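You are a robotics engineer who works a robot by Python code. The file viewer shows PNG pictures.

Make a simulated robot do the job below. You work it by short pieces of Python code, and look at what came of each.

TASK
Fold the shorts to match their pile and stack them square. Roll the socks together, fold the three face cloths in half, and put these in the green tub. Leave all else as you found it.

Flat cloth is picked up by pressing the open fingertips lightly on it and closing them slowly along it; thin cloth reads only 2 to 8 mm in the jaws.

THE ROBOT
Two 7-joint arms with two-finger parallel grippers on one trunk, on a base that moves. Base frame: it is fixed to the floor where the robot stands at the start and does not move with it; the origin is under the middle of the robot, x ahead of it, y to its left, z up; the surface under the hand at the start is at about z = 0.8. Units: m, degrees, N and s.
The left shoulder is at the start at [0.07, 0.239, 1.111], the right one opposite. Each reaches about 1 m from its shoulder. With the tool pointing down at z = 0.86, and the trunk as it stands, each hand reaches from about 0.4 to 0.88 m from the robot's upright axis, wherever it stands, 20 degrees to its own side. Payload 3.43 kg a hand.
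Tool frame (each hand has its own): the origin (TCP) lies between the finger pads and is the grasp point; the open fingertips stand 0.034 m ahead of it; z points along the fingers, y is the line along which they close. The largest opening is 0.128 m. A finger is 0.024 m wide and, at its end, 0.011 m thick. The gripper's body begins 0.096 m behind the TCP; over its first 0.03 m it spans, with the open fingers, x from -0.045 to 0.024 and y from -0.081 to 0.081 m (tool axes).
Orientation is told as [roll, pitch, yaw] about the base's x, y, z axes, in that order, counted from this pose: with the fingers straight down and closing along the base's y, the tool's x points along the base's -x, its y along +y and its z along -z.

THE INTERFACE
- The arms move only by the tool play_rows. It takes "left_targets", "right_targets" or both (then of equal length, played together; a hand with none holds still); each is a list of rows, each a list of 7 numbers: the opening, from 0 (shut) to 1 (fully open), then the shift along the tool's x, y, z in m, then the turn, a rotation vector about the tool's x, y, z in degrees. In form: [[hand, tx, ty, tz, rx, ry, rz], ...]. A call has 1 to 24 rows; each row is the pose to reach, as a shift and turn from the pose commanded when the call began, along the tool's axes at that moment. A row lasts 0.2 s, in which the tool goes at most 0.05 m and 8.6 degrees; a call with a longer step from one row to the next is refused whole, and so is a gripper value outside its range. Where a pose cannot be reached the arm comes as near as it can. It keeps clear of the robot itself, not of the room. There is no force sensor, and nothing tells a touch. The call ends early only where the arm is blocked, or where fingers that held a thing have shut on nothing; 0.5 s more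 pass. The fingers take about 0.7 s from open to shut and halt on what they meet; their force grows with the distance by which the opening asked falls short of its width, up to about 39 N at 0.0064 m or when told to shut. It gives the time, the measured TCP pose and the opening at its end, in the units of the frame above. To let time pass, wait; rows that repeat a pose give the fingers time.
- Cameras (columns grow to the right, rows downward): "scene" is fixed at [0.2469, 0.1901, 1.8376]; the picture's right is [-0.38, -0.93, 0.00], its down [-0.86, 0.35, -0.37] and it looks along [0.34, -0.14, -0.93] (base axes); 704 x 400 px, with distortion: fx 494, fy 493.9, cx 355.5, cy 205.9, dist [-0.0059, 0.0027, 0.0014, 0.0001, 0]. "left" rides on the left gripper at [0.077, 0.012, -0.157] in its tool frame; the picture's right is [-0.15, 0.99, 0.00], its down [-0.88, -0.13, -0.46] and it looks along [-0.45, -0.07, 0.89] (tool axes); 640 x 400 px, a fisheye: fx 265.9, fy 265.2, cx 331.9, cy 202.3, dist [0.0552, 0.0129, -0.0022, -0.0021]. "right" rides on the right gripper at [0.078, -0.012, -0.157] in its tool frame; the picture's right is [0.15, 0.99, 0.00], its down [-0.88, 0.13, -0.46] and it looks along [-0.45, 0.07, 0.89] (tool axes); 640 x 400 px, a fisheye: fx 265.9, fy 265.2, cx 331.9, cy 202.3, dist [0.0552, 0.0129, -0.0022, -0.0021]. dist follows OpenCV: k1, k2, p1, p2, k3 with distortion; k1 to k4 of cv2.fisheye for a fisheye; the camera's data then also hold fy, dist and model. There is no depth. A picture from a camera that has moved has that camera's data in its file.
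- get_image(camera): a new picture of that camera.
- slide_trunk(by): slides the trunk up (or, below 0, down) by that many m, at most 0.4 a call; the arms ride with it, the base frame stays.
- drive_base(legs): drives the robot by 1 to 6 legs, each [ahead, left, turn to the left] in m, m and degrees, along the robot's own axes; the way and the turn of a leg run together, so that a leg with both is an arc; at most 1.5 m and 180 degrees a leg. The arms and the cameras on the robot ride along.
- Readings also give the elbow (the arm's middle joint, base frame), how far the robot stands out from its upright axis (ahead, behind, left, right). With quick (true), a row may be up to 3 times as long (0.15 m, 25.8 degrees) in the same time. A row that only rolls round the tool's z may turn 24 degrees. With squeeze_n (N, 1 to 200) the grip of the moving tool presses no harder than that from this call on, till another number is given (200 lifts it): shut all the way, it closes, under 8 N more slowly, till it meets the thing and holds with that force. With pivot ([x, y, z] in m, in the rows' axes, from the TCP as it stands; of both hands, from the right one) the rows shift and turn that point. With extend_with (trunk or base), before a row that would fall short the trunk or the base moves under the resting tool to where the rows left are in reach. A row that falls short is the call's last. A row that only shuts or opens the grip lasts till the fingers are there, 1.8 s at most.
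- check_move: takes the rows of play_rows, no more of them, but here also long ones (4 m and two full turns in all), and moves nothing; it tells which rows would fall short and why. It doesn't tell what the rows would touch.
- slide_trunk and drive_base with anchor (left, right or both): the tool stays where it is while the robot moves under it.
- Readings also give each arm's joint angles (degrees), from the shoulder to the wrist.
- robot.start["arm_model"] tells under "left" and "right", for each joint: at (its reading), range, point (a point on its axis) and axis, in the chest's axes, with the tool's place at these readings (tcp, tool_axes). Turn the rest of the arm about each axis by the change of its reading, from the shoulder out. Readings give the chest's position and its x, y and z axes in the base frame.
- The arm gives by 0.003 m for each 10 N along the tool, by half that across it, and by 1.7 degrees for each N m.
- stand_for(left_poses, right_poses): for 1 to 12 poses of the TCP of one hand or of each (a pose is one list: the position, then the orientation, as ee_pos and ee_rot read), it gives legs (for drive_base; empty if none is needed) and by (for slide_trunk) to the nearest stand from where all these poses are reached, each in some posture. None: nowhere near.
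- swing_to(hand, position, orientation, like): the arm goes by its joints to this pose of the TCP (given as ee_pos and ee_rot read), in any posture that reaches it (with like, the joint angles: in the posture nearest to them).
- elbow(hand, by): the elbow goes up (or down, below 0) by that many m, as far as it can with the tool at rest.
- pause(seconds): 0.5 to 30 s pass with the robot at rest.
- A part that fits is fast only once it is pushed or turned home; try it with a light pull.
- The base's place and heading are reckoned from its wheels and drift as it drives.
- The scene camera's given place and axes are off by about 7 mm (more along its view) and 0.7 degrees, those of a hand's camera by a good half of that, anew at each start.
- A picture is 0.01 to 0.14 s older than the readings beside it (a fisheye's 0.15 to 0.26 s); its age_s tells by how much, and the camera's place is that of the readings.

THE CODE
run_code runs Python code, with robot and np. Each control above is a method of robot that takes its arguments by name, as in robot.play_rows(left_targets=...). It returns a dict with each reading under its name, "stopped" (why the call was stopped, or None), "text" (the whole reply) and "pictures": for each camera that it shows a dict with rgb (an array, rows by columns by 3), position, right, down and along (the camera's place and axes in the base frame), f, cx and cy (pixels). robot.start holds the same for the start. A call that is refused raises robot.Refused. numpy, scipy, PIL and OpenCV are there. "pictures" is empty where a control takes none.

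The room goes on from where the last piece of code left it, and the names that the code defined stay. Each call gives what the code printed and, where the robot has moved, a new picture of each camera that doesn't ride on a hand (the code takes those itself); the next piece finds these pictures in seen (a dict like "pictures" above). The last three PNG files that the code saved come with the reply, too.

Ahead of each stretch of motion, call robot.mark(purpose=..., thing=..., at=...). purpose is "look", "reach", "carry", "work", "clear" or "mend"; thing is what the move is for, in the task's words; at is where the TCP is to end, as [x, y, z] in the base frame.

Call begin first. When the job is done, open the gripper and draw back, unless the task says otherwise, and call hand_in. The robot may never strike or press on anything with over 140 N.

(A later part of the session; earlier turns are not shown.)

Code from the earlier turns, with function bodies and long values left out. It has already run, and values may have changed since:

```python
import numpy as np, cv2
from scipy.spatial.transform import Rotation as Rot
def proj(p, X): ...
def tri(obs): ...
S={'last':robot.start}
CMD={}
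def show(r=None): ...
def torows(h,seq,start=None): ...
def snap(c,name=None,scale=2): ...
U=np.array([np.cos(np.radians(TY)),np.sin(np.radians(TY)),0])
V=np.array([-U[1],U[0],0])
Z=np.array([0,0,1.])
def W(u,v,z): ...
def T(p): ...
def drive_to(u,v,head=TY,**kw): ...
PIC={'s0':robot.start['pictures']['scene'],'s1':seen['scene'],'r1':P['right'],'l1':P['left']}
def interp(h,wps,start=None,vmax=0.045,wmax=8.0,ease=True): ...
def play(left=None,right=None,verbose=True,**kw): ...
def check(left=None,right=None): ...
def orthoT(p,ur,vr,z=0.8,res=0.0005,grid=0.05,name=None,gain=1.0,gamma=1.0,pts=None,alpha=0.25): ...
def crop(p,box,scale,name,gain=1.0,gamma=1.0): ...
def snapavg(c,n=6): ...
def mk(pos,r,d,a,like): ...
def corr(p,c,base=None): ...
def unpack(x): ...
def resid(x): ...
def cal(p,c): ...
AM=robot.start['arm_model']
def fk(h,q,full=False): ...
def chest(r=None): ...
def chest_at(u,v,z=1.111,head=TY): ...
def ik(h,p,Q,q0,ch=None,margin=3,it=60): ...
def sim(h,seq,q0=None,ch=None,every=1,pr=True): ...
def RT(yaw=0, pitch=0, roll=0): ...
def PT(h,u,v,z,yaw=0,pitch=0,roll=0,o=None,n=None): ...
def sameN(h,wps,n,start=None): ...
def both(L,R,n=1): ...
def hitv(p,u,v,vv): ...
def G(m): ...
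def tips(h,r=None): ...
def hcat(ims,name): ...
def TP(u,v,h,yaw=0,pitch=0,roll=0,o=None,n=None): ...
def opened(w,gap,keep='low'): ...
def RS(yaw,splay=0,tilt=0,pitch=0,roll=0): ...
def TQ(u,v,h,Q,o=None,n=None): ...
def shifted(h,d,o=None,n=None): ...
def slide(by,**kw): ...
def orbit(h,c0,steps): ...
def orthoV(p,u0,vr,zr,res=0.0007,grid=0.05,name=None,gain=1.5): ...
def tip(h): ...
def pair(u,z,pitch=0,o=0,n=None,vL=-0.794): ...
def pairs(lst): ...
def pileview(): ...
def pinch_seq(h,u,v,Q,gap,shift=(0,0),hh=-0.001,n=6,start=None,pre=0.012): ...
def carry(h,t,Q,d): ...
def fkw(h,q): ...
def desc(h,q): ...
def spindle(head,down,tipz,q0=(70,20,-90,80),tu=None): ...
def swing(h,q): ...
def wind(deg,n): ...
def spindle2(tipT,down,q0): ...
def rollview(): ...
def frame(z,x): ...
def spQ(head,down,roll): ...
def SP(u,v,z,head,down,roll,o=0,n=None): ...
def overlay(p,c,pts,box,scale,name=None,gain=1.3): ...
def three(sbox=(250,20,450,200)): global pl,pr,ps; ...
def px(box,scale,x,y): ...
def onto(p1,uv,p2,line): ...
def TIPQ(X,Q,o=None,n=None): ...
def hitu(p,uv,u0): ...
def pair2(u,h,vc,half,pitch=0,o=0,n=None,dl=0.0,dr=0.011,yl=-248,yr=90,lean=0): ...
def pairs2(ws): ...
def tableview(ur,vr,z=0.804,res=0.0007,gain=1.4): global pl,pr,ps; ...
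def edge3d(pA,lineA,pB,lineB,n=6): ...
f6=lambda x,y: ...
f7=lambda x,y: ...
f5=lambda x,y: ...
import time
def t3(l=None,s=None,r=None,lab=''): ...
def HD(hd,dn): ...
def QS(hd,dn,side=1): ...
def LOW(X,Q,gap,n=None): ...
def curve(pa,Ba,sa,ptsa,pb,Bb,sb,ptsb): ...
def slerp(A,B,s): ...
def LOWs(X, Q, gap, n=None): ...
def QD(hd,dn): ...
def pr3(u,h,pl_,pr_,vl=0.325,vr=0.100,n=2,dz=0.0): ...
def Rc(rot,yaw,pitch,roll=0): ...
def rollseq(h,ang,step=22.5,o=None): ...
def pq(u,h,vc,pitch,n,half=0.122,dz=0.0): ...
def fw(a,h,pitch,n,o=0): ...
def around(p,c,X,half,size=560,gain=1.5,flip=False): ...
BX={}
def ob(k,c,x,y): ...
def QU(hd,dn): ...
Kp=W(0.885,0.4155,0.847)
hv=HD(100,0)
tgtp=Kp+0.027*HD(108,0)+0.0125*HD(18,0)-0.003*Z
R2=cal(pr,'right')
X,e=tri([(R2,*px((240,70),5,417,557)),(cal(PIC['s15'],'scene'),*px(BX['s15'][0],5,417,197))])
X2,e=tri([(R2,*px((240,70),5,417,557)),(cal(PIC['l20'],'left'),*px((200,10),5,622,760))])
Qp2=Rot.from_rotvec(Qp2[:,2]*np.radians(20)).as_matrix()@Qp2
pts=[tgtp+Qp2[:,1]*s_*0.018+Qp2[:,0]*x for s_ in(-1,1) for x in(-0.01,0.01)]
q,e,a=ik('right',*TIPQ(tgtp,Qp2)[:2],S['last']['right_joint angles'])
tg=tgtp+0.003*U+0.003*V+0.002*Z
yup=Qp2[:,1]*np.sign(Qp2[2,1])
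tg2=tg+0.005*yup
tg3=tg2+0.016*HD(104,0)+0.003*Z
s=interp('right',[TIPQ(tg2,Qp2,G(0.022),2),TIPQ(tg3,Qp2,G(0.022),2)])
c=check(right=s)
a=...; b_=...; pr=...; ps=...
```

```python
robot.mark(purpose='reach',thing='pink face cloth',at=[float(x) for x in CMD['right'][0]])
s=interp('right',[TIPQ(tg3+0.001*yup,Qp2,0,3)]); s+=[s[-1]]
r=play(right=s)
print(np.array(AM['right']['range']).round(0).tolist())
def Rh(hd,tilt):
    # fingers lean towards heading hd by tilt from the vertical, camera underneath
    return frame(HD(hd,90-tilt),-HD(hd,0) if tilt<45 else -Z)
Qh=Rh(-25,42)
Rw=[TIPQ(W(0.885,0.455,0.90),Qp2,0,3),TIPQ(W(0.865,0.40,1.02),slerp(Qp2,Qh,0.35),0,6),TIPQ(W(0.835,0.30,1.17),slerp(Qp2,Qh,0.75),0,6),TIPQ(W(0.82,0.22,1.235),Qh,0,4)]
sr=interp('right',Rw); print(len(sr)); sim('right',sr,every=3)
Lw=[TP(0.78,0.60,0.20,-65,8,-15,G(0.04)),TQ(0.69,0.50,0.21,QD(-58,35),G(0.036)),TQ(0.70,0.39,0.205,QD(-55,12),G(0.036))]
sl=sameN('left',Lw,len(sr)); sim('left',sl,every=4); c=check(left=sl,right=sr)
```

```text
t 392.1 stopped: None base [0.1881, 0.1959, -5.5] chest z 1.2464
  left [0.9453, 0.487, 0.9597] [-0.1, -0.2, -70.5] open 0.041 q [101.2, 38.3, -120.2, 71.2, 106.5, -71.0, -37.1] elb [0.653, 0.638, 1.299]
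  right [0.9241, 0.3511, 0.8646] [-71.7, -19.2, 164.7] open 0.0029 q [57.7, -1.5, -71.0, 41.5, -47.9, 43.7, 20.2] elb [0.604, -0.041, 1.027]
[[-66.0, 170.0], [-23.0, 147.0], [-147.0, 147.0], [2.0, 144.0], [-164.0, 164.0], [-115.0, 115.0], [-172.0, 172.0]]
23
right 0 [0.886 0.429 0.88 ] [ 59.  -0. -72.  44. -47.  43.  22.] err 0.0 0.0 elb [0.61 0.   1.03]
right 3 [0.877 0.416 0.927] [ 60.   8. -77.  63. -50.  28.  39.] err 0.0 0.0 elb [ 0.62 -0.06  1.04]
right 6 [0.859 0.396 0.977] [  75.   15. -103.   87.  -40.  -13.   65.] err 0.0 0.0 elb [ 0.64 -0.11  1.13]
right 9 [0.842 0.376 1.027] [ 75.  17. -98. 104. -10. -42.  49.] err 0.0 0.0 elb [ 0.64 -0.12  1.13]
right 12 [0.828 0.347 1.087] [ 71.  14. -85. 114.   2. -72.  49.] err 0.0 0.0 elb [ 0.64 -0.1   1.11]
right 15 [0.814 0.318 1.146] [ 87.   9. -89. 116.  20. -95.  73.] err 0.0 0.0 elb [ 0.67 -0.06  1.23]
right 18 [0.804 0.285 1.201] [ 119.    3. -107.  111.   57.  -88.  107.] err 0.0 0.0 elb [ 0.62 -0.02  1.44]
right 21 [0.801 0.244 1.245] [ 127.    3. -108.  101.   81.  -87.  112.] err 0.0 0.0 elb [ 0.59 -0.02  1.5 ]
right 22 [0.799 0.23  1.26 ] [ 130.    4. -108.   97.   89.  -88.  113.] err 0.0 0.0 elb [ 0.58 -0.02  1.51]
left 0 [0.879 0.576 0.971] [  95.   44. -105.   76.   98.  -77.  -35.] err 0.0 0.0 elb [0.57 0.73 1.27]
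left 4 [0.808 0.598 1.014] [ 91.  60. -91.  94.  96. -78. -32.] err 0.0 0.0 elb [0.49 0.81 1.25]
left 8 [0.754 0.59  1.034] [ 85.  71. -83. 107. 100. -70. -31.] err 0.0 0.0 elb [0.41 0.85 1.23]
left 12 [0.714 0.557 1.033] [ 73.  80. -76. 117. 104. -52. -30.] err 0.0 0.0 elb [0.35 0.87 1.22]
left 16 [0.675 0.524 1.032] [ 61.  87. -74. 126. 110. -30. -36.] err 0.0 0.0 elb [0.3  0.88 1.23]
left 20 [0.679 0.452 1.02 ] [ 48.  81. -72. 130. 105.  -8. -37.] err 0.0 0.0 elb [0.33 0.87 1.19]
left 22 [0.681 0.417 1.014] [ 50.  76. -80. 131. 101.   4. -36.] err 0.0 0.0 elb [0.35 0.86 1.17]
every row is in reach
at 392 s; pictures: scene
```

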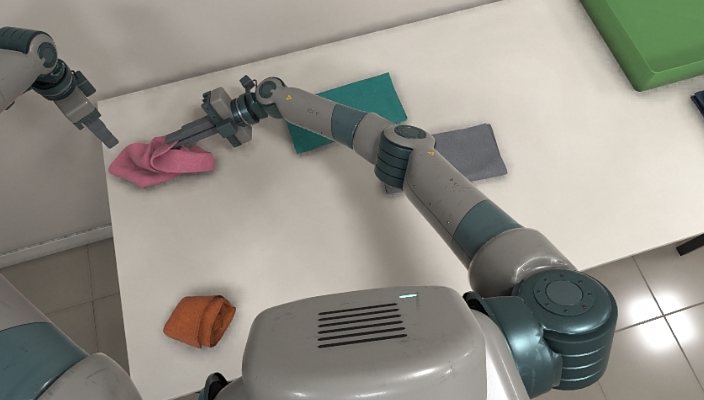

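```python
Rw=[TIPQ(W(0.885,0.455,0.90),slerp(Qp2,RT(190,0,35),0.45),0,3),TIPQ(W(0.865,0.41,1.0),RT(205,0,25),0,5),TIPQ(W(0.84,0.32,1.13),RT(262,8,0),0,7)]
s1=interp('right',Rw)
s2=interp('right',[TIPQ(W(0.825,0.25,1.21),slerp(RT(262,8,0),Qh,0.6),0,5),TIPQ(W(0.82,0.22,1.235),Qh,0,4)],start=s1[-1])
sr=s1+s2; print(len(sr)); q,w=sim('right',sr,every=3)
Lw=[TP(0.79,0.60,0.20,-68,4,-15,G(0.04)),TQ(0.72,0.50,0.21,QD(-72,40),G(0.036)),TQ(0.72,0.39,0.205,QD(-70,12),G(0.036))]
sl=sameN('left',Lw,len(sr)); sim('left',sl,every=7)
n1=len(s1); c=check(left=sl[:n1],right=s1)
if 'every row' in c['text'] and q[5]>0:
    robot.mark(purpose='carry',thing='pink face cloth',at=[float(x) for x in sr[-1][0]])
    r=play(left=sl[:n1],right=s1)
    if not r['bad']:
        c=check(left=sl[n1:],right=s2)
        if 'every row' in c['text']: r=play(left=sl[n1:],right=s2)
    time.sleep(2.0)
    pl=snapavg('left',4); pr=snapavg('right',3); ps=snapavg('scene',3)
    PIC['l21']=pl; PIC['r21']=pr; PIC['s21']=ps
    crop(pl,(200,20,460,290),4,'left.png',gain=1.6); crop(pr,(200,0,460,260),3,'right.png',gain=1.6); crop(ps,(170,0,360,170),6,'a.png',gain=1.5)
```

```text
29
right 0 [0.887 0.431 0.883] [ 62.  -1. -76.  44. -51.  44.  24.] err 0.0 0.0 elb [0.62 0.01 1.05]
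right 3 [0.882 0.422 0.938] [ 74.   1. -86.  52. -62.  49.  34.] err 0.0 0.0 elb [ 0.65 -0.    1.13]
right 6 [0.872 0.406 0.994] [ 84.  -1. -88.  56. -72.  61.  35.] err 0.0 0.0 elb [0.67 0.01 1.2 ]
right 9 [0.861 0.386 1.047] [ 92.  -3. -90.  58. -77.  73.  26.] err 0.0 0.0 elb [0.67 0.02 1.26]
right 12 [0.85  0.358 1.097] [100.  -3. -94.  59. -75.  81.   8.] err 0.0 0.0 elb [0.66 0.03 1.32]
right 15 [0.839 0.329 1.147] [108.  -3. -99.  64. -73.  84.  -9.] err 0.0 0.0 elb [0.65 0.03 1.38]
right 18 [0.829 0.303 1.185] [ 116.   -3. -104.   69.  -73.   87.  -26.] err 0.0 0.0 elb [0.63 0.02 1.42]
right 21 [0.818 0.276 1.218] [ 122.   -2. -107.   76.  -75.   88.  -40.] err 0.0 0.0 elb [0.61 0.02 1.46]
right 24 [0.809 0.253 1.244] [ 127.   -0. -109.   84.  -80.   88.  -53.] err 0.0 0.0 elb [0.59 0.01 1.49]
right 27 [0.802 0.235 1.256] [ 129.    2. -109.   94.  -88.   88.  -64.] err 0.0 0.0 elb [ 0.58 -0.01  1.51]
right 28 [0.799 0.23  1.26 ] [ 130.    3. -109.   97.  -91.   87.  -67.] err 0.0 0.0 elb [ 0.58 -0.02  1.51]
left 0 [0.883 0.575 0.97 ] [  95.   43. -105.   74.   98.  -78.  -36.] err 0.0 0.0 elb [0.58 0.72 1.26]
left 7 [0.789 0.608 1.034] [ 92.  63. -90.  94. 101. -80. -37.] err 0.0 0.0 elb [0.47 0.82 1.25]
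left 14 [0.743 0.559 1.034] [ 75.  72. -75. 106. 110. -65. -42.] err 0.0 0.0 elb [0.4  0.85 1.21]
left 21 [0.711 0.499 1.029] [ 45.  75. -51. 114. 120. -47. -52.] err 0.0 0.0 elb [0.36 0.86 1.16]
left 28 [0.709 0.421 1.014] [ 12.  50. -13. 116. 111. -50. -54.] err 0.0 0.0 elb [0.33 0.78 0.98]
every row is in reach
t 397.0 stopped: None base [0.1881, 0.1959, -5.5] chest z 1.2474
  left [0.7754, 0.4749, 1.0341] [-0.8, -42.1, -75.9] open 0.0382 q [102.1, 74.7, -110.3, 110.4, 121.4, -49.3, -49.7] elb [0.462, 0.819, 1.267]
  right [0.8608, 0.2434, 1.1646] [7.7, 1.1, -103.2] open 0.0029 q [110.3, -1.8, -98.5, 67.6, -75.2, 86.4, -14.1] elb [0.64, -0.041, 1.391]
every row is in reach
t 400.1 stopped: None base [0.1881, 0.1959, -5.5] chest z 1.2462
  left [0.7436, 0.3546, 1.0146] [0.1, -78.2, -75.5] open 0.0382 q [56.2, 72.0, -79.5, 116.8, 164.9, -23.1, -99.9] elb [0.458, 0.811, 1.161]
  right [0.8168, 0.1574, 1.2618] [-0.4, -42.2, -29.9] open 0.0029 q [126.4, 4.7, -103.9, 97.6, -94.1, 92.8, -67.5] elb [0.583, -0.085, 1.495]
at 403 s; pictures: scene, left.png, right.png, a.png
```

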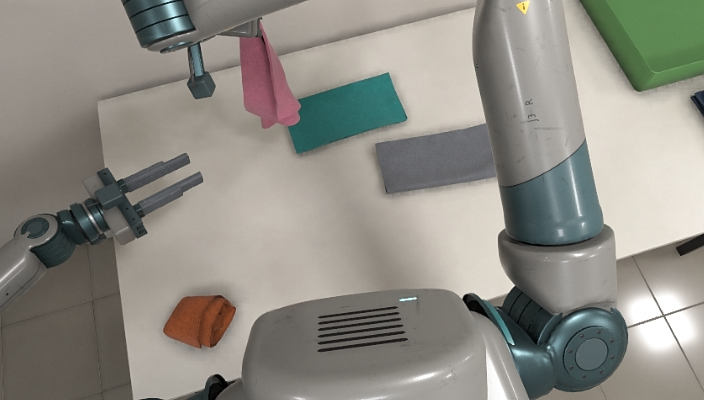

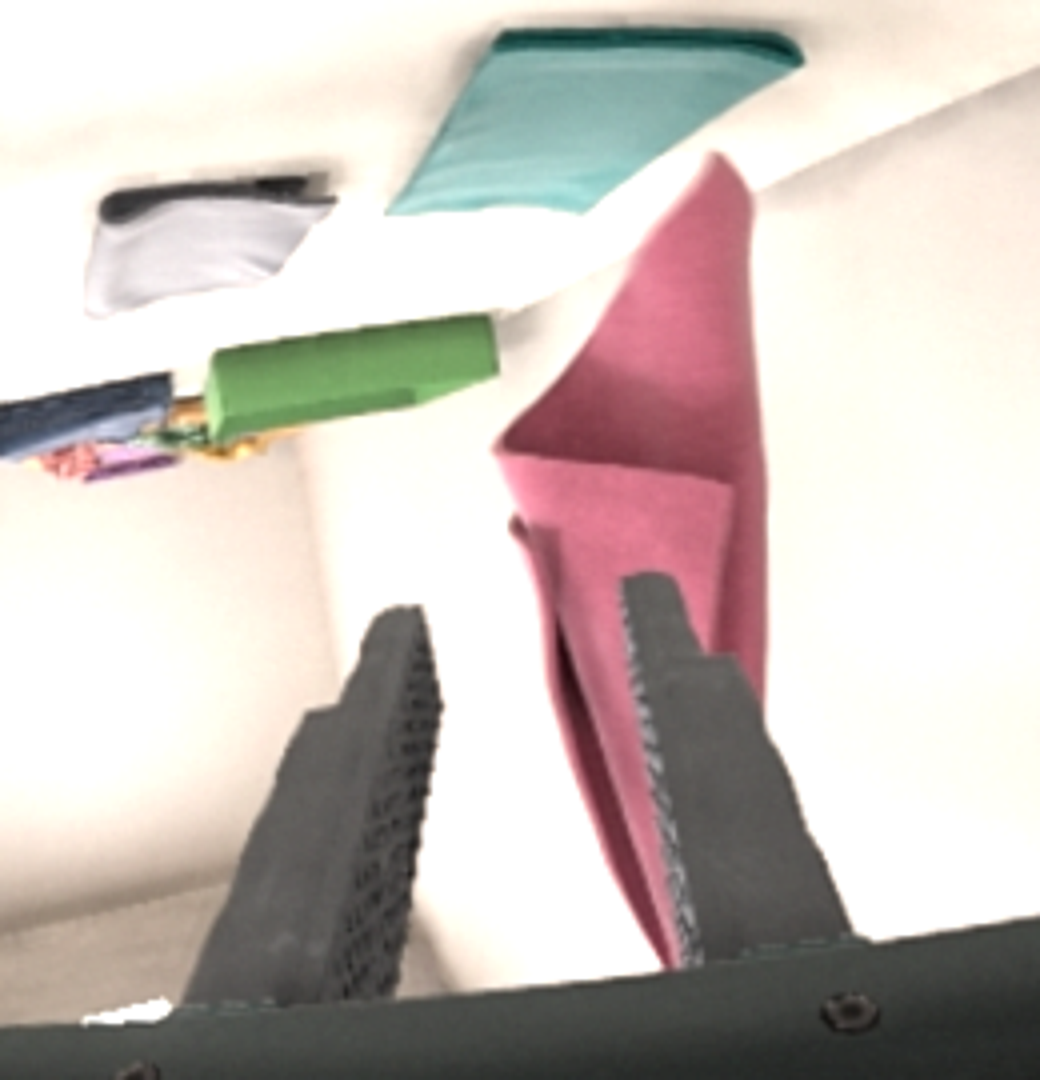

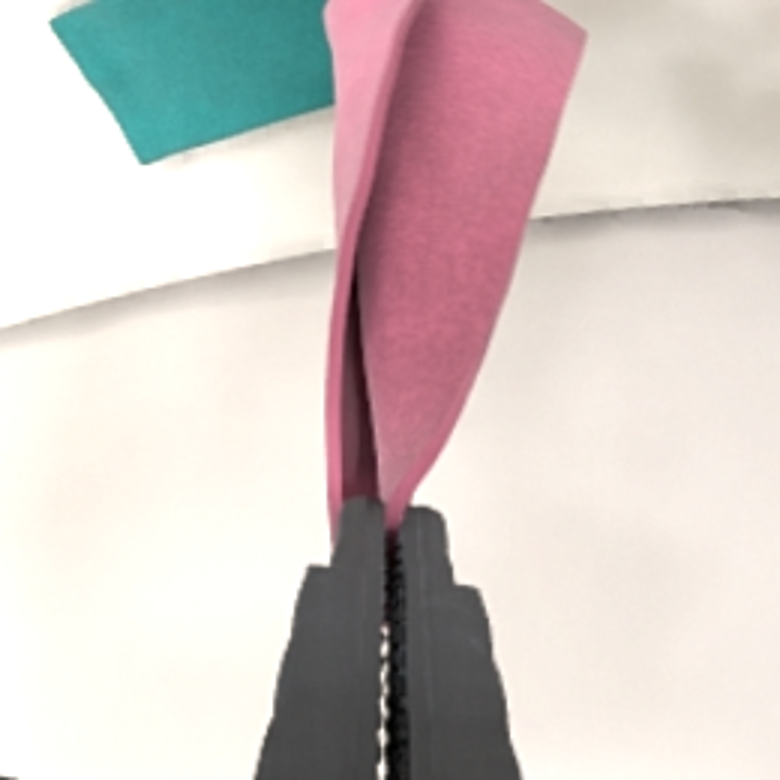

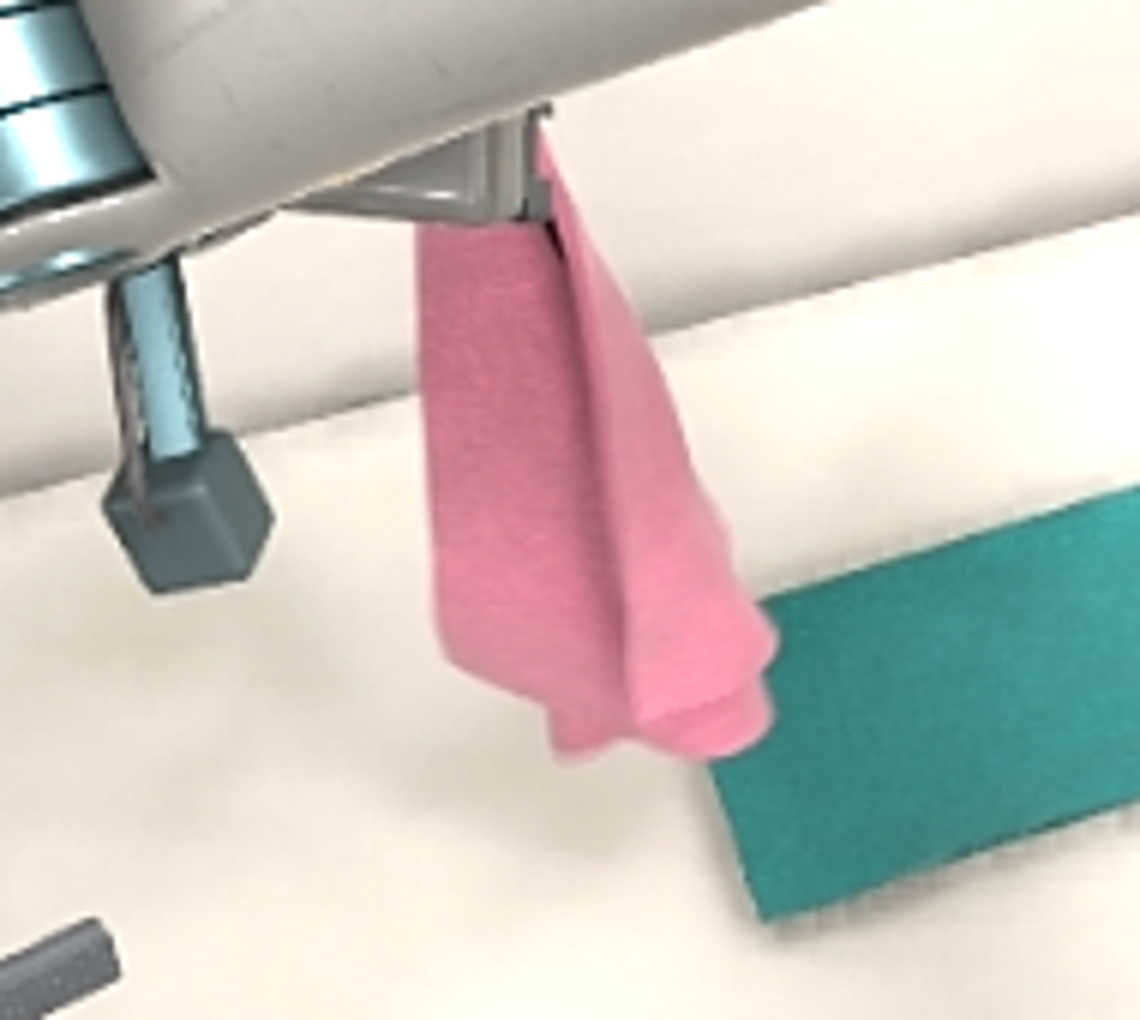

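```python
pl=snapavg('left',4); pr=snapavg('right',3); ps=snapavg('scene',3)
L=cal(pl,'left');R_=cal(pr,'right');Sc=cal(ps,'scene')
hcat([crop(pl,(310,110,400,230),7,None,gain=1.6),crop(pr,(330,0,410,105),8,None,gain=1.6),crop(ps,(230,70,310,140),9,None,gain=1.5)],'a.png')
BL=(200,20); BR=(200,0); BS=(170,0); sl_,sr_,ss_=4,3,6
S1=t3((732,487),(445,657),(587,35),'corner'); print(np.linalg.norm(S1-tip('right'))); t3((732,487),None,(587,35),'l+r')
print('side'); ek=curve(L,BL,4,[(727,540),(720,600),(712,650)],R_,BR,3,[(587,35),(565,100),(540,180),(510,280),(480,370),(440,450)])
print('rim'); eb=curve(L,BL,4,[(690,477),(640,467),(580,459),(520,452)],Sc,BS,6,[(445,657),(490,682),(550,705),(620,735),(700,757),(750,745),(775,715)])
```

```text
corner [0.8241 0.2748 0.993 ] [0.0007 0.0048 0.0045]
0.24816227069496927
l+r [0.8265 0.2737 0.9945] [0.0018 0.0018]
side
(727, 540) [0.8197 0.2752 1.0106] 0.0001
(720, 600) [0.8161 0.2724 1.0305] 0.0
(712, 650) [0.8118 0.2707 1.0471] 0.0001
rim
(690, 477) [0.8127 0.2677 0.9888] 0.0001
(640, 467) [0.8018 0.2529 0.9837] 0.0001
(580, 459) [0.7879 0.234  0.9786] 0.0
(520, 452) [0.7736 0.2108 0.9731] 0.0001
at 405 s; pictures: none, as the robot has not moved
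```

```python
Rw=[TIPQ(W(0.82,0.22,1.235),Rh(-25+a_,42),0,1) for a_ in(2,7,13,20,27,34,41,46,48)]
sr=interp('right',Rw); sl=sameN('left',[TQ(0.768,0.325,0.207,QD(-80,10),G(0.032))],len(sr))
sim('right',sr,every=8); sim('left',sl,every=8)
c=check(left=sl,right=sr)
if 'every row' in c['text']:
    robot.mark(purpose='reach',thing='pink face cloth',at=[float(x) for x in sl[-1][0]])
    r=play(left=sl,right=sr); time.sleep(2.5)
    pl=snapavg('left',4); pr=snapavg('right',3); ps=snapavg('scene',3)
    BL=(260,80,420,260); BR=(300,0,420,110); BS=(220,50,330,150); sl_,sr_,ss_=6,8,9
    crop(pl,BL,6,'left.png',gain=1.6); crop(pr,BR,8,'right.png',gain=1.6); crop(ps,BS,9,'a.png',gain=1.5)
```

```text
right 0 [0.799 0.229 1.26 ] [ 129.    5. -108.   98.  -92.   87.  -69.] err 0.0 0.0 elb [ 0.58 -0.03  1.51]
right 8 [0.799 0.211 1.26 ] [ 118.   26.  -94.  112. -103.   70. -111.] err 0.0 0.0 elb [ 0.59 -0.18  1.43]
left 0 [0.715 0.414 1.014] [ 27.  63. -39. 115. 130. -34. -69.] err 0.0 0.0 elb [0.36 0.82 1.07]
left 8 [0.762 0.358 1.015] [ 25.  34. -15. 103. 107. -67. -56.] err 0.0 0.0 elb [0.42 0.69 0.93]
every row is in reach
t 408.1 stopped: None base [0.1881, 0.1959, -5.5] chest z 1.2456
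  left [0.7922, 0.2875, 1.015] [0.3, -79.9, -85.5] open 0.032 q [51.7, 57.0, -66.2, 103.6, 147.3, -36.5, -83.8] elb [0.525, 0.75, 1.096]
  right [0.8146, 0.1383, 1.2601] [-0.2, -42.0, 17.7] open 0.0029 q [121.4, 25.3, -97.9, 112.6, -101.2, 67.3, -109.1] elb [0.563, -0.234, 1.451]
at 408 s; pictures: scene, left.png, right.png, a.png
```

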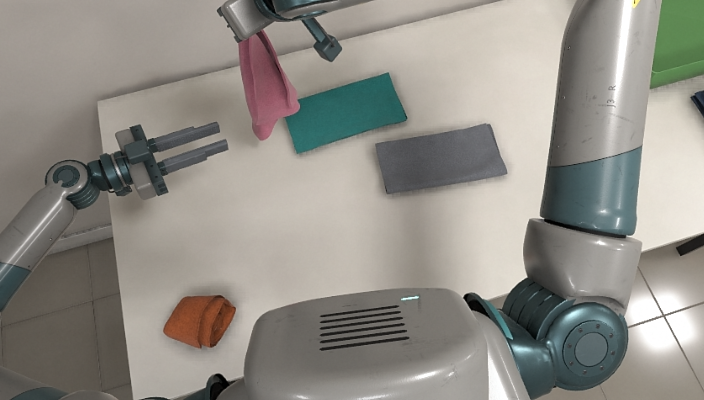

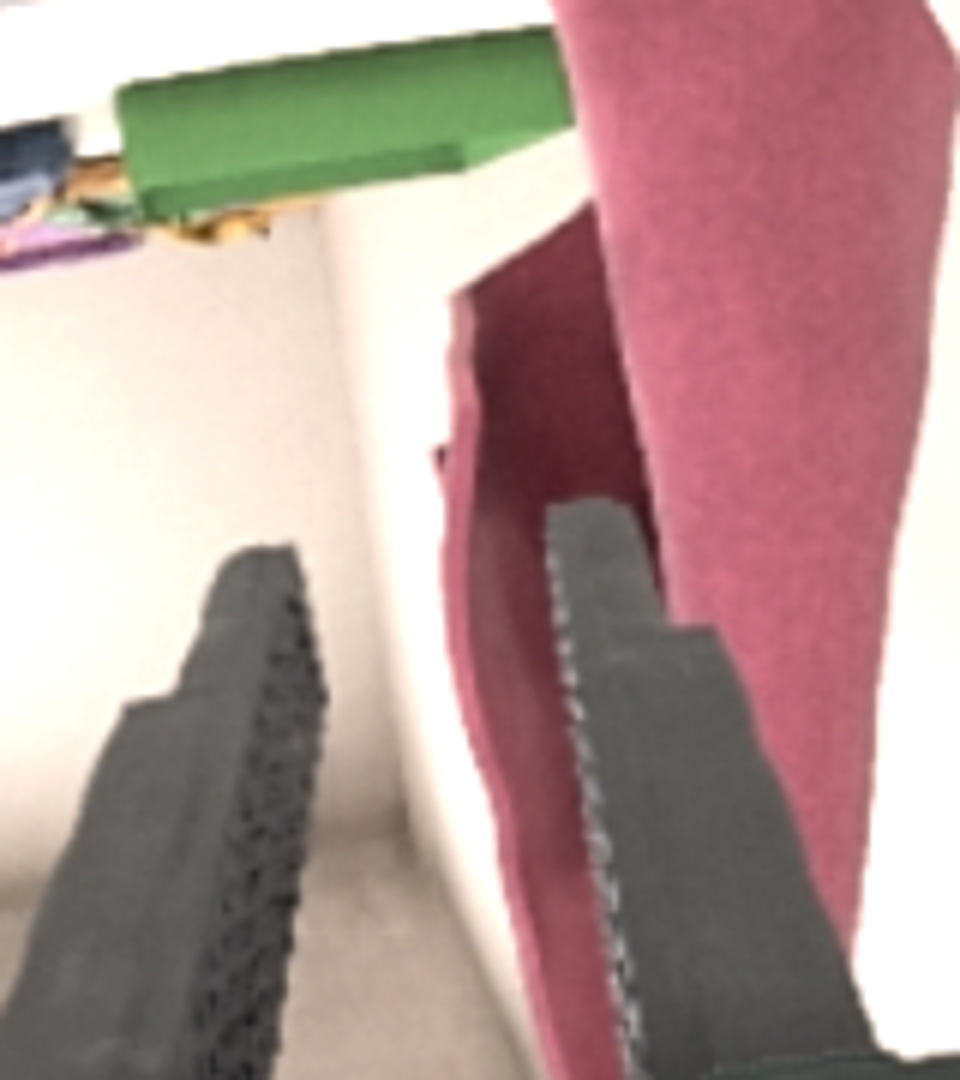

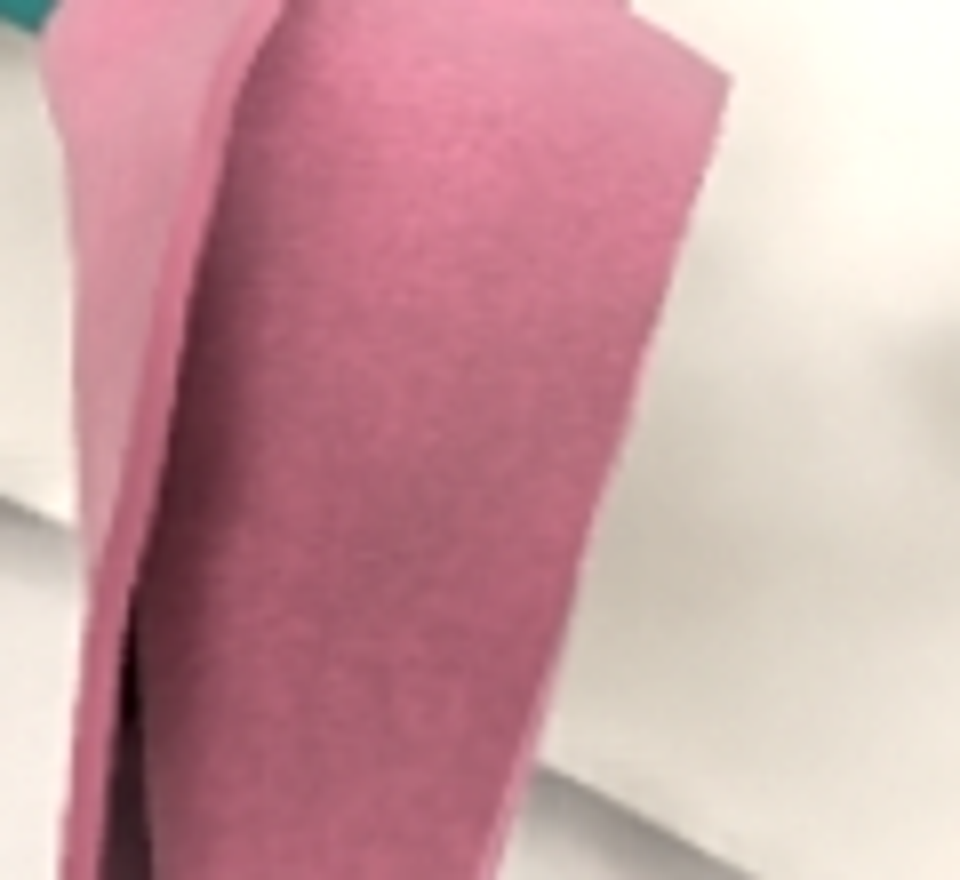

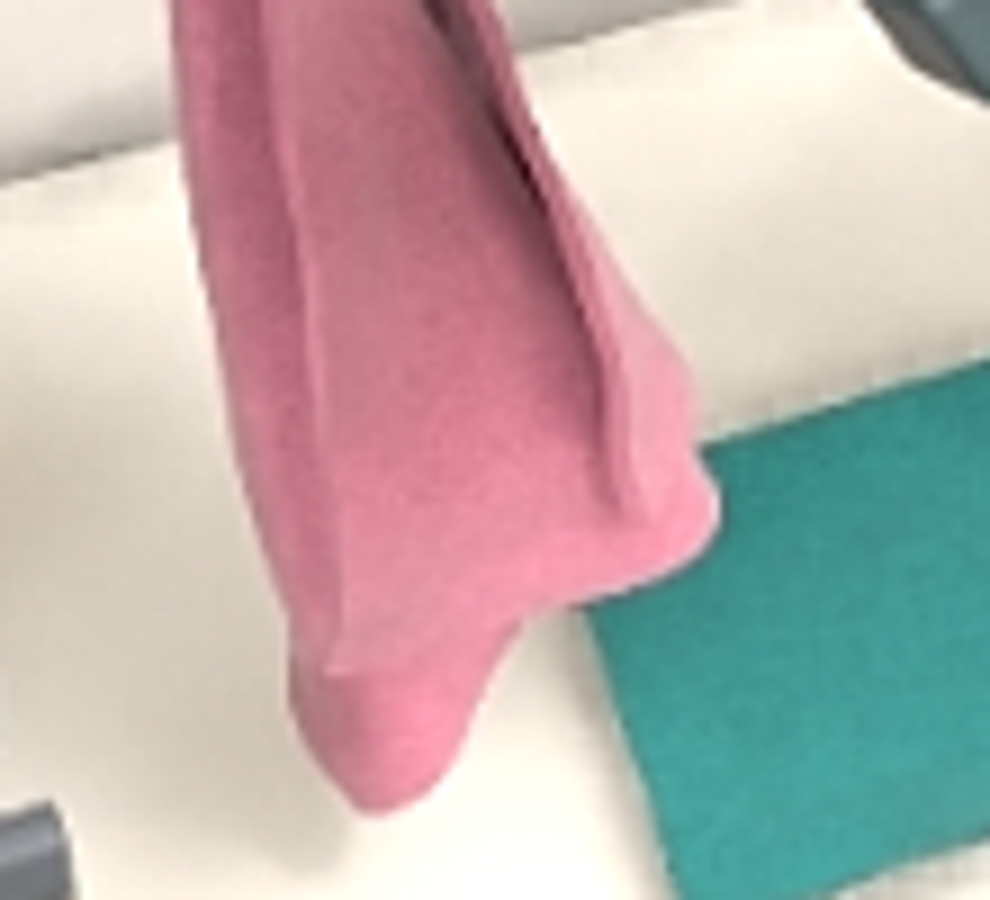

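```python
L=cal(pl,'left');R_=cal(pr,'right');Sc=cal(ps,'scene')
S1=t3((462,293),(333,672),(733,76),'corner'); S1b=t3((462,293),None,(733,76),'l+r'); S1=(S1+S1b)/2
ek=curve(L,BL,6,[(462,420),(456,560)],R_,BR,8,[(733,76),(680,230),(635,400),(590,545),(545,730)])
eb=curve(R_,BR,8,[(680,42),(632,12)],L,BL,6,[(462,293),(530,248),(592,205),(660,160)])
eb2=curve(Sc,BS,9,[(400,662),(470,635),(530,615)],L,BL,6,[(462,293),(530,248),(592,205),(660,160)])
```

```text
corner [0.788  0.2606 0.975 ] [0.0042 0.0016 0.0045]
l+r [0.7879 0.2624 0.9745] [0.0042 0.0042]
(462, 420) [0.7829 0.2559 0.9952] 0.0012
(456, 560) [0.7779 0.2487 1.0203] 0.0
(680, 42) [0.7948 0.2548 0.9686] 0.0
(632, 12) [0.7944 0.2448 0.9697] 0.0
(400, 662) [0.7877 0.2443 0.9729] 0.0
(470, 635) [0.7893 0.2278 0.9737] 0.0001
(530, 615) [0.791  0.2139 0.9737] 0.0007
at 408 s; pictures: none, as the robot has not moved
```

```python
es=W(-0.16,-0.25,0.95); es/=np.linalg.norm(es)
Qg=frame(HD(-84,10),-es); d=Qg[:,2]
tgt=W(0.7865,0.2275,0.990)
s=interp('left',[TIPQ(tgt-0.055*d,Qg,G(0.028),2),TIPQ(tgt,Qg,G(0.028),4)])
c=check(left=s)
if 'every row' in c['text']:
    robot.mark(purpose='reach',thing='pink face cloth',at=[float(x) for x in s[-1][0]])
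    r=play(left=s)
    pl=snapavg('left',3); ps=snapavg('scene',3)
    hcat([crop(pl,(260,110,400,250),6,None,gain=1.7),overlay(ps,'scene',tips('left'),(210,70,310,160),9,None,gain=1.5)],'a.png')
```

```text
every row is in reach
t 409.8 stopped: None base [0.1881, 0.1959, -5.5] chest z 1.2458
  left [0.8042, 0.1885, 0.9956] [46.6, -75.1, -136.9] open 0.0281 q [51.7, 43.5, -65.0, 98.0, 135.2, -36.8, -86.3] elb [0.575, 0.675, 1.0519]
  right [0.8145, 0.1379, 1.26] [-0.2, -42.0, 17.7] open 0.0029 q [121.4, 25.3, -97.9, 112.7, -101.2, 67.3, -109.1] elb [0.563, -0.234, 1.451]
at 410 s; pictures: scene, a.png
```

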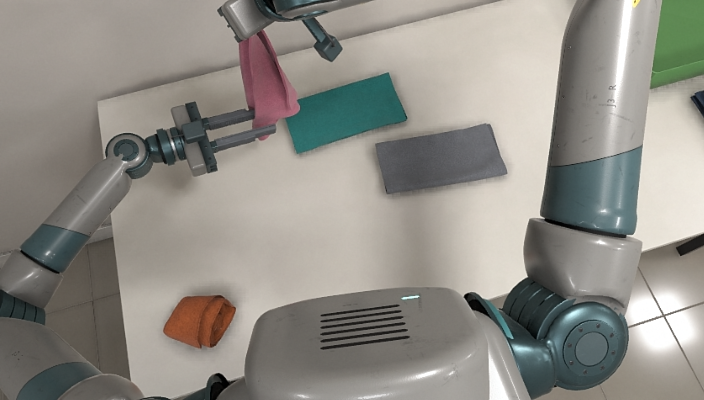

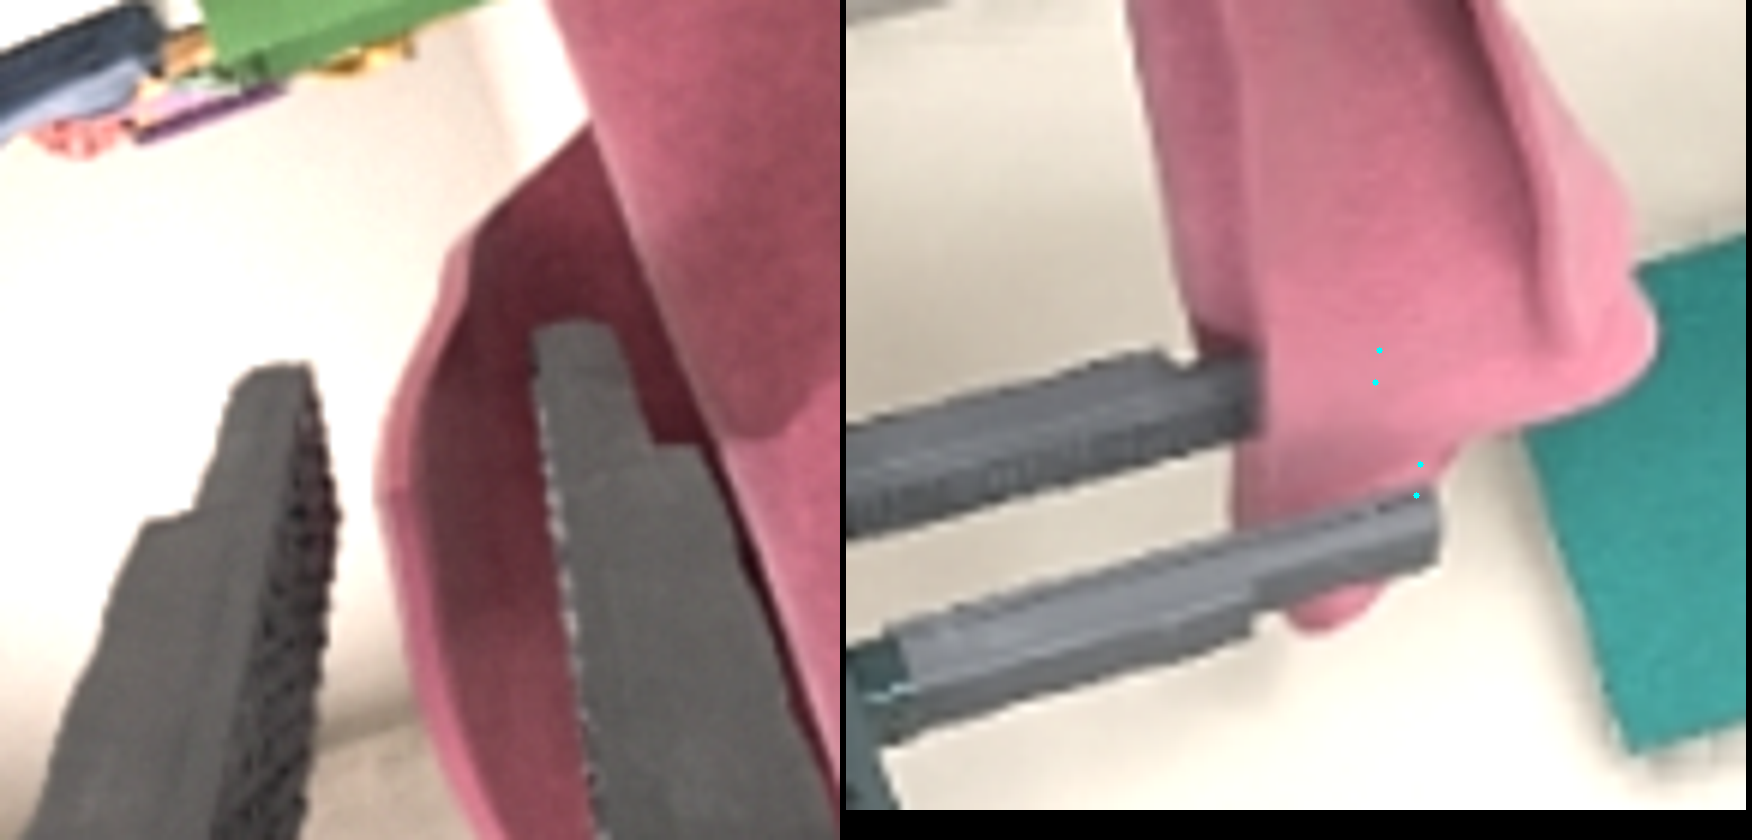

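```python
robot.mark(purpose='work',thing='pink face cloth',at=[float(x) for x in TP(0.77,0.34,0.32,-90)[0]])
s=interp('left',[TIPQ(tgt-0.004*es,Qg,0,4)]); s+=[s[-1]]
r=play(left=s)
if not r['bad'] and r['left_opening']>0.002:
    tl=T(tip('left')); tr=T(tip('right')); dv=tl-tr; r0=np.linalg.norm(dv); th0=np.arctan2(dv[1],-dv[2]); print(dv,r0)
    Ql0=CMD['left'][1]; Qr0=CMD['right'][1]; Lw=[];Rw=[];N=19
    for i in range(1,N+1):
        x=i/N; x=0.7*x+0.3*(3*x*x-2*x**3); xh=x**1.5
        pr_=tr+(np.array([0.77,0.115,0.802+0.325])-tr)*np.array([x,x,xh]); th=th0+(np.pi/2-th0)*x; rr=r0+(0.238-r0)*min(1,2*x)-0.008*np.sin(np.pi*x); du=dv[0]*(1-x); rp=np.sqrt(rr**2-du**2)
        pl_=pr_+np.array([du,rp*np.sin(th),-rp*np.cos(th)])
        Lw.append(TIPQ(W(*pl_),slerp(Ql0,RT(-90,5),x),0,1)); Rw.append(TIPQ(W(*pr_),slerp(Qr0,RT(-90,5,16),x),0,1))
    sl=interp('left',Lw); sr=interp('right',Rw); print(len(sl),len(sr))
    sim('left',sl,every=6); sim('right',sr,every=6)
    c=check(left=sl,right=sr)
    if 'every row' in c['text'] and len(sl)==len(sr):
        r=play(left=sl,right=sr); time.sleep(1.0)
    pl=snap('left'); pr=snap('right'); ps=snap('scene')
    hcat([crop(pl,(200,40,460,300),3,None,gain=1.5),crop(pr,(200,0,460,260),3,None,gain=1.6)],'b.png'); crop(ps,(150,10,400,210),4,'a.png',gain=1.5)
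```

```text
t 411.5 stopped: None base [0.1881, 0.1959, -5.5] chest z 1.2467
  left [0.8042, 0.1896, 0.9922] [46.5, -75.3, -136.7] open 0.0029 q [51.7, 43.6, -65.5, 97.6, 136.3, -36.7, -87.6] elb [0.574, 0.676, 1.052]
  right [0.8146, 0.1378, 1.2598] [-0.2, -41.9, 17.7] open 0.0029 q [121.3, 25.3, -97.9, 112.8, -101.3, 67.3, -109.0] elb [0.564, -0.234, 1.452]
[-0.03285697  0.00850473 -0.24881799] 0.25112208508527256
19 19
left 0 [0.783 0.272 0.996] [ 46.  42. -54.  98. 122. -43. -76.] err 0.0 0.0 elb [0.5  0.72 1.03]
left 6 [0.777 0.336 1.037] [ 56.  47. -51. 107.  99. -63. -46.] err 0.0 0.0 elb [0.51 0.75 1.09]
left 12 [0.771 0.368 1.101] [ 87.  46. -75. 108.  97. -79. -28.] err 0.0 0.0 elb [0.56 0.74 1.24]
left 18 [0.767 0.353 1.161] [ 115.   32. -102.  102.  106.  -86.  -22.] err 0.0 0.0 elb [0.59 0.65 1.4 ]
right 0 [0.797 0.208 1.26 ] [ 119.   25.  -96.  111. -101.   70. -106.] err 0.0 0.0 elb [ 0.59 -0.18  1.44]
right 6 [0.787 0.179 1.242] [119.  25. -95. 107. -90.  78. -78.] err 0.0 0.0 elb [ 0.59 -0.18  1.44]
right 12 [0.776 0.141 1.203] [116.  29. -97. 103. -78.  78. -48.] err 0.0 0.0 elb [ 0.59 -0.21  1.41]
right 18 [0.767 0.106 1.16 ] [108.  36. -94. 103. -72.  76. -24.] err 0.0 0.0 elb [ 0.59 -0.26  1.36]
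every row is in reach
t 416.3 stopped: None base [0.1881, 0.1959, -5.5] chest z 1.2468
  left [0.796, 0.2818, 1.1606] [5.2, 0.0, -95.2] open 0.0029 q [112.9, 32.9, -98.5, 103.4, 104.5, -87.8, -20.6] elb [0.649, 0.6, 1.389]
  right [0.7736, 0.0354, 1.1594] [5.1, 15.9, -93.9] open 0.0029 q [113.4, 36.1, -101.0, 104.2, -69.0, 71.8, -25.3] elb [0.549, -0.3051, 1.386]
at 418 s; pictures: scene, b.png, a.png
```

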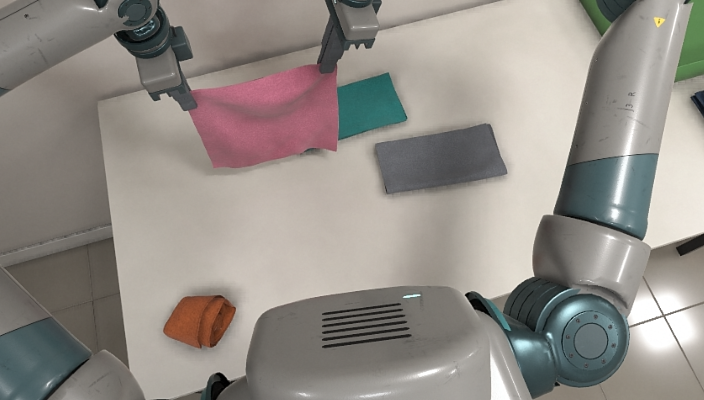

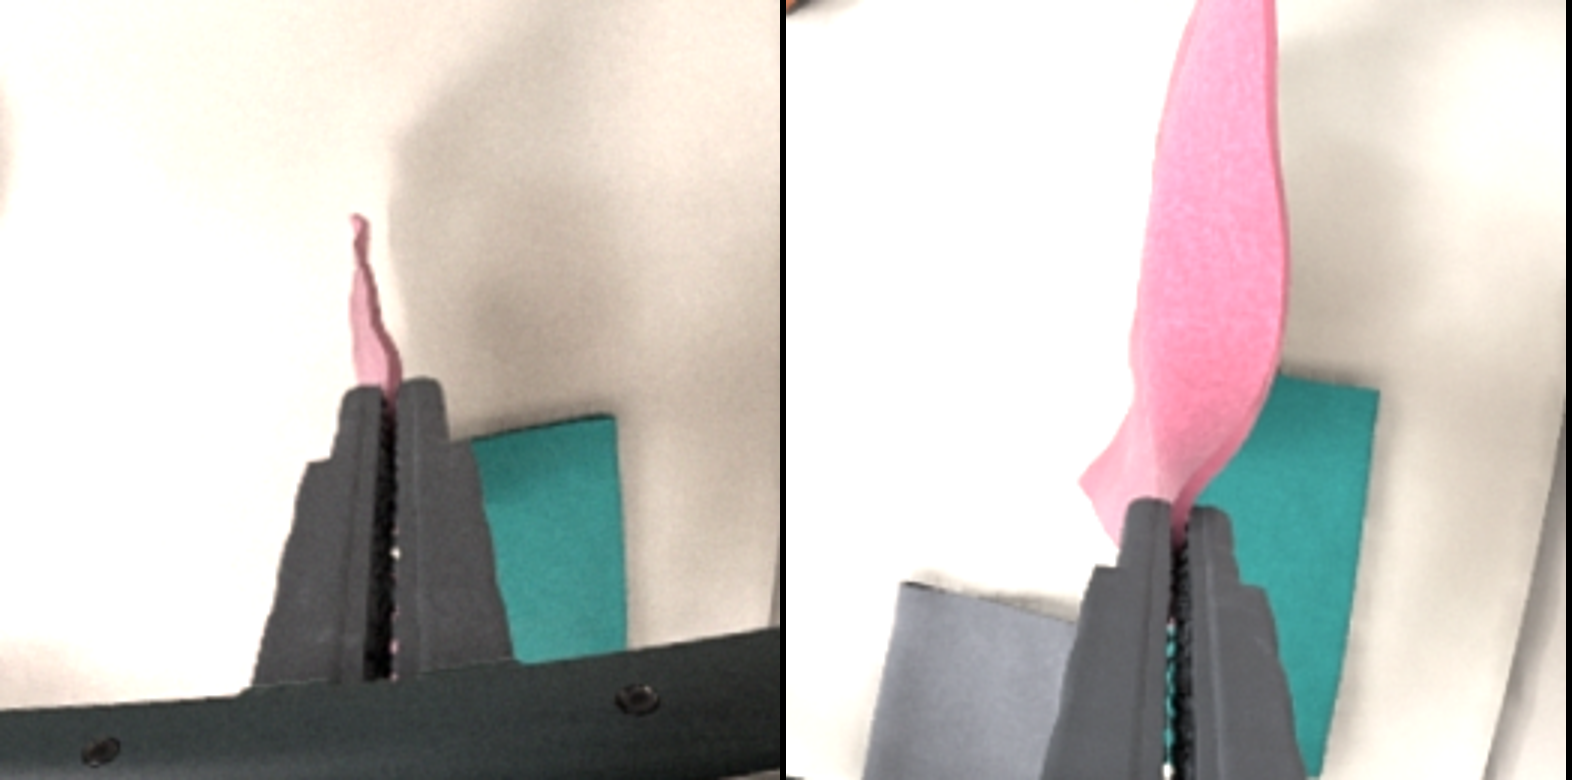

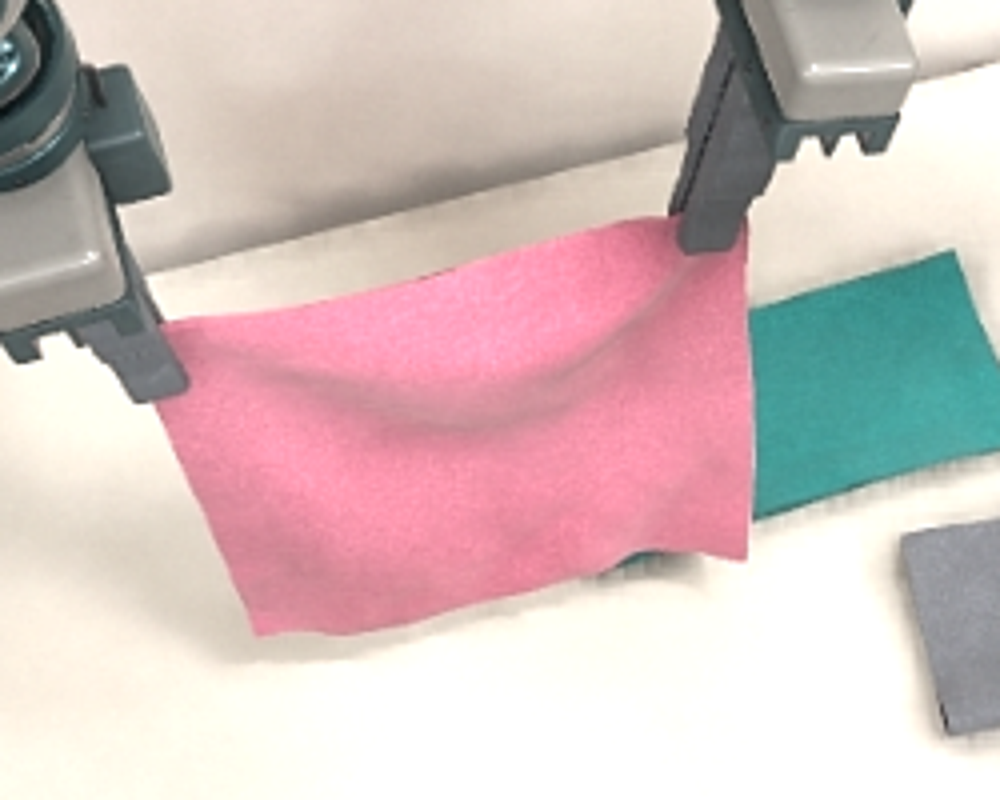

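```python
def pq(u,h,vc,pitch,n,half=0.1245,dz=0.007): return TP(u,vc+half,h,-90,pitch,o=0,n=n),TP(u,vc-half,h+dz,-90,pitch,16,o=0,n=n)
ws=[pq(0.745,0.31,0.27,3,2),pq(0.71,0.29,0.36,0,3),pq(0.705,0.27,0.385,-2,2),pq(0.725,0.243,0.39,-6,2),pq(0.76,0.218,0.39,-8,2),pq(0.805,0.185,0.39,-5,2),pq(0.855,0.14,0.39,2,3)]
b=pairs2(ws); sim('right',b['right'],every=5); sim('left',b['left'],every=5)
c=check(**b)
if 'every row' in c['text']:
    robot.mark(purpose='work',thing='pink face cloth',at=[float(x) for x in ws[-1][0][0]])
    r=play(**b); time.sleep(0.3)
    pl=snapavg('left',3); pr=snapavg('right',3); ps=snapavg('scene',4)
    Sc=cal(ps,'scene'); orthoT(Sc,(0.66,1.0),(0.18,0.60),z=0.804,res=0.0004,gain=1.5,name='a.png')
    hcat([crop(pl,(200,80,420,260),3,None,gain=1.5),crop(pr,(200,60,420,240),3,None,gain=1.6)],'b.png')
```

```text
right 0 [0.755 0.121 1.156] [111.  35. -98. 105. -70.  74. -22.] err 0.0 0.0 elb [ 0.59 -0.25  1.37]
right 5 [0.708 0.239 1.122] [105.  21. -93. 105. -73.  73.  -8.] err 0.0 0.0 elb [ 0.64 -0.16  1.35]
right 10 [0.765 0.256 1.059] [ 96.  16. -94.  88. -71.  76. -19.] err 0.0 0.0 elb [ 0.66 -0.12  1.29]
right 15 [0.854 0.256 0.982] [ 88.  13. -93.  76. -85.  71. -29.] err 0.0 0.0 elb [ 0.66 -0.09  1.23]
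left 0 [0.755 0.374 1.153] [ 114.   36. -102.  105.  106.  -86.  -22.] err 0.0 0.0 elb [0.58 0.67 1.39]
left 5 [0.708 0.497 1.116] [ 114.   52. -105.  113.  106.  -88.  -31.] err 0.0 0.0 elb [0.51 0.77 1.36]
left 10 [0.765 0.514 1.054] [ 105.   47. -106.   97.  105.  -89.  -42.] err 0.0 0.0 elb [0.55 0.74 1.32]
left 15 [0.854 0.514 0.976] [ 92.  43. -99.  86.  91. -81. -47.] err 0.0 0.0 elb [0.58 0.72 1.25]
every row is in reach
t 422.1 stopped: None base [0.1881, 0.1959, -5.5] chest z 1.2464
  left [0.897, 0.4348, 0.9754] [2.0, 0.1, -95.0] open 0.0029 q [96.6, 42.6, -105.9, 87.3, 93.8, -77.4, -45.7] elb [0.641, 0.663, 1.277]
  right [0.8735, 0.1769, 0.9816] [1.8, 16.3, -94.6] open 0.0029 q [95.8, 12.4, -105.6, 77.4, -74.7, 62.0, -29.8] elb [0.651, -0.15, 1.281]
at 423 s; pictures: scene, a.png, b.png
```

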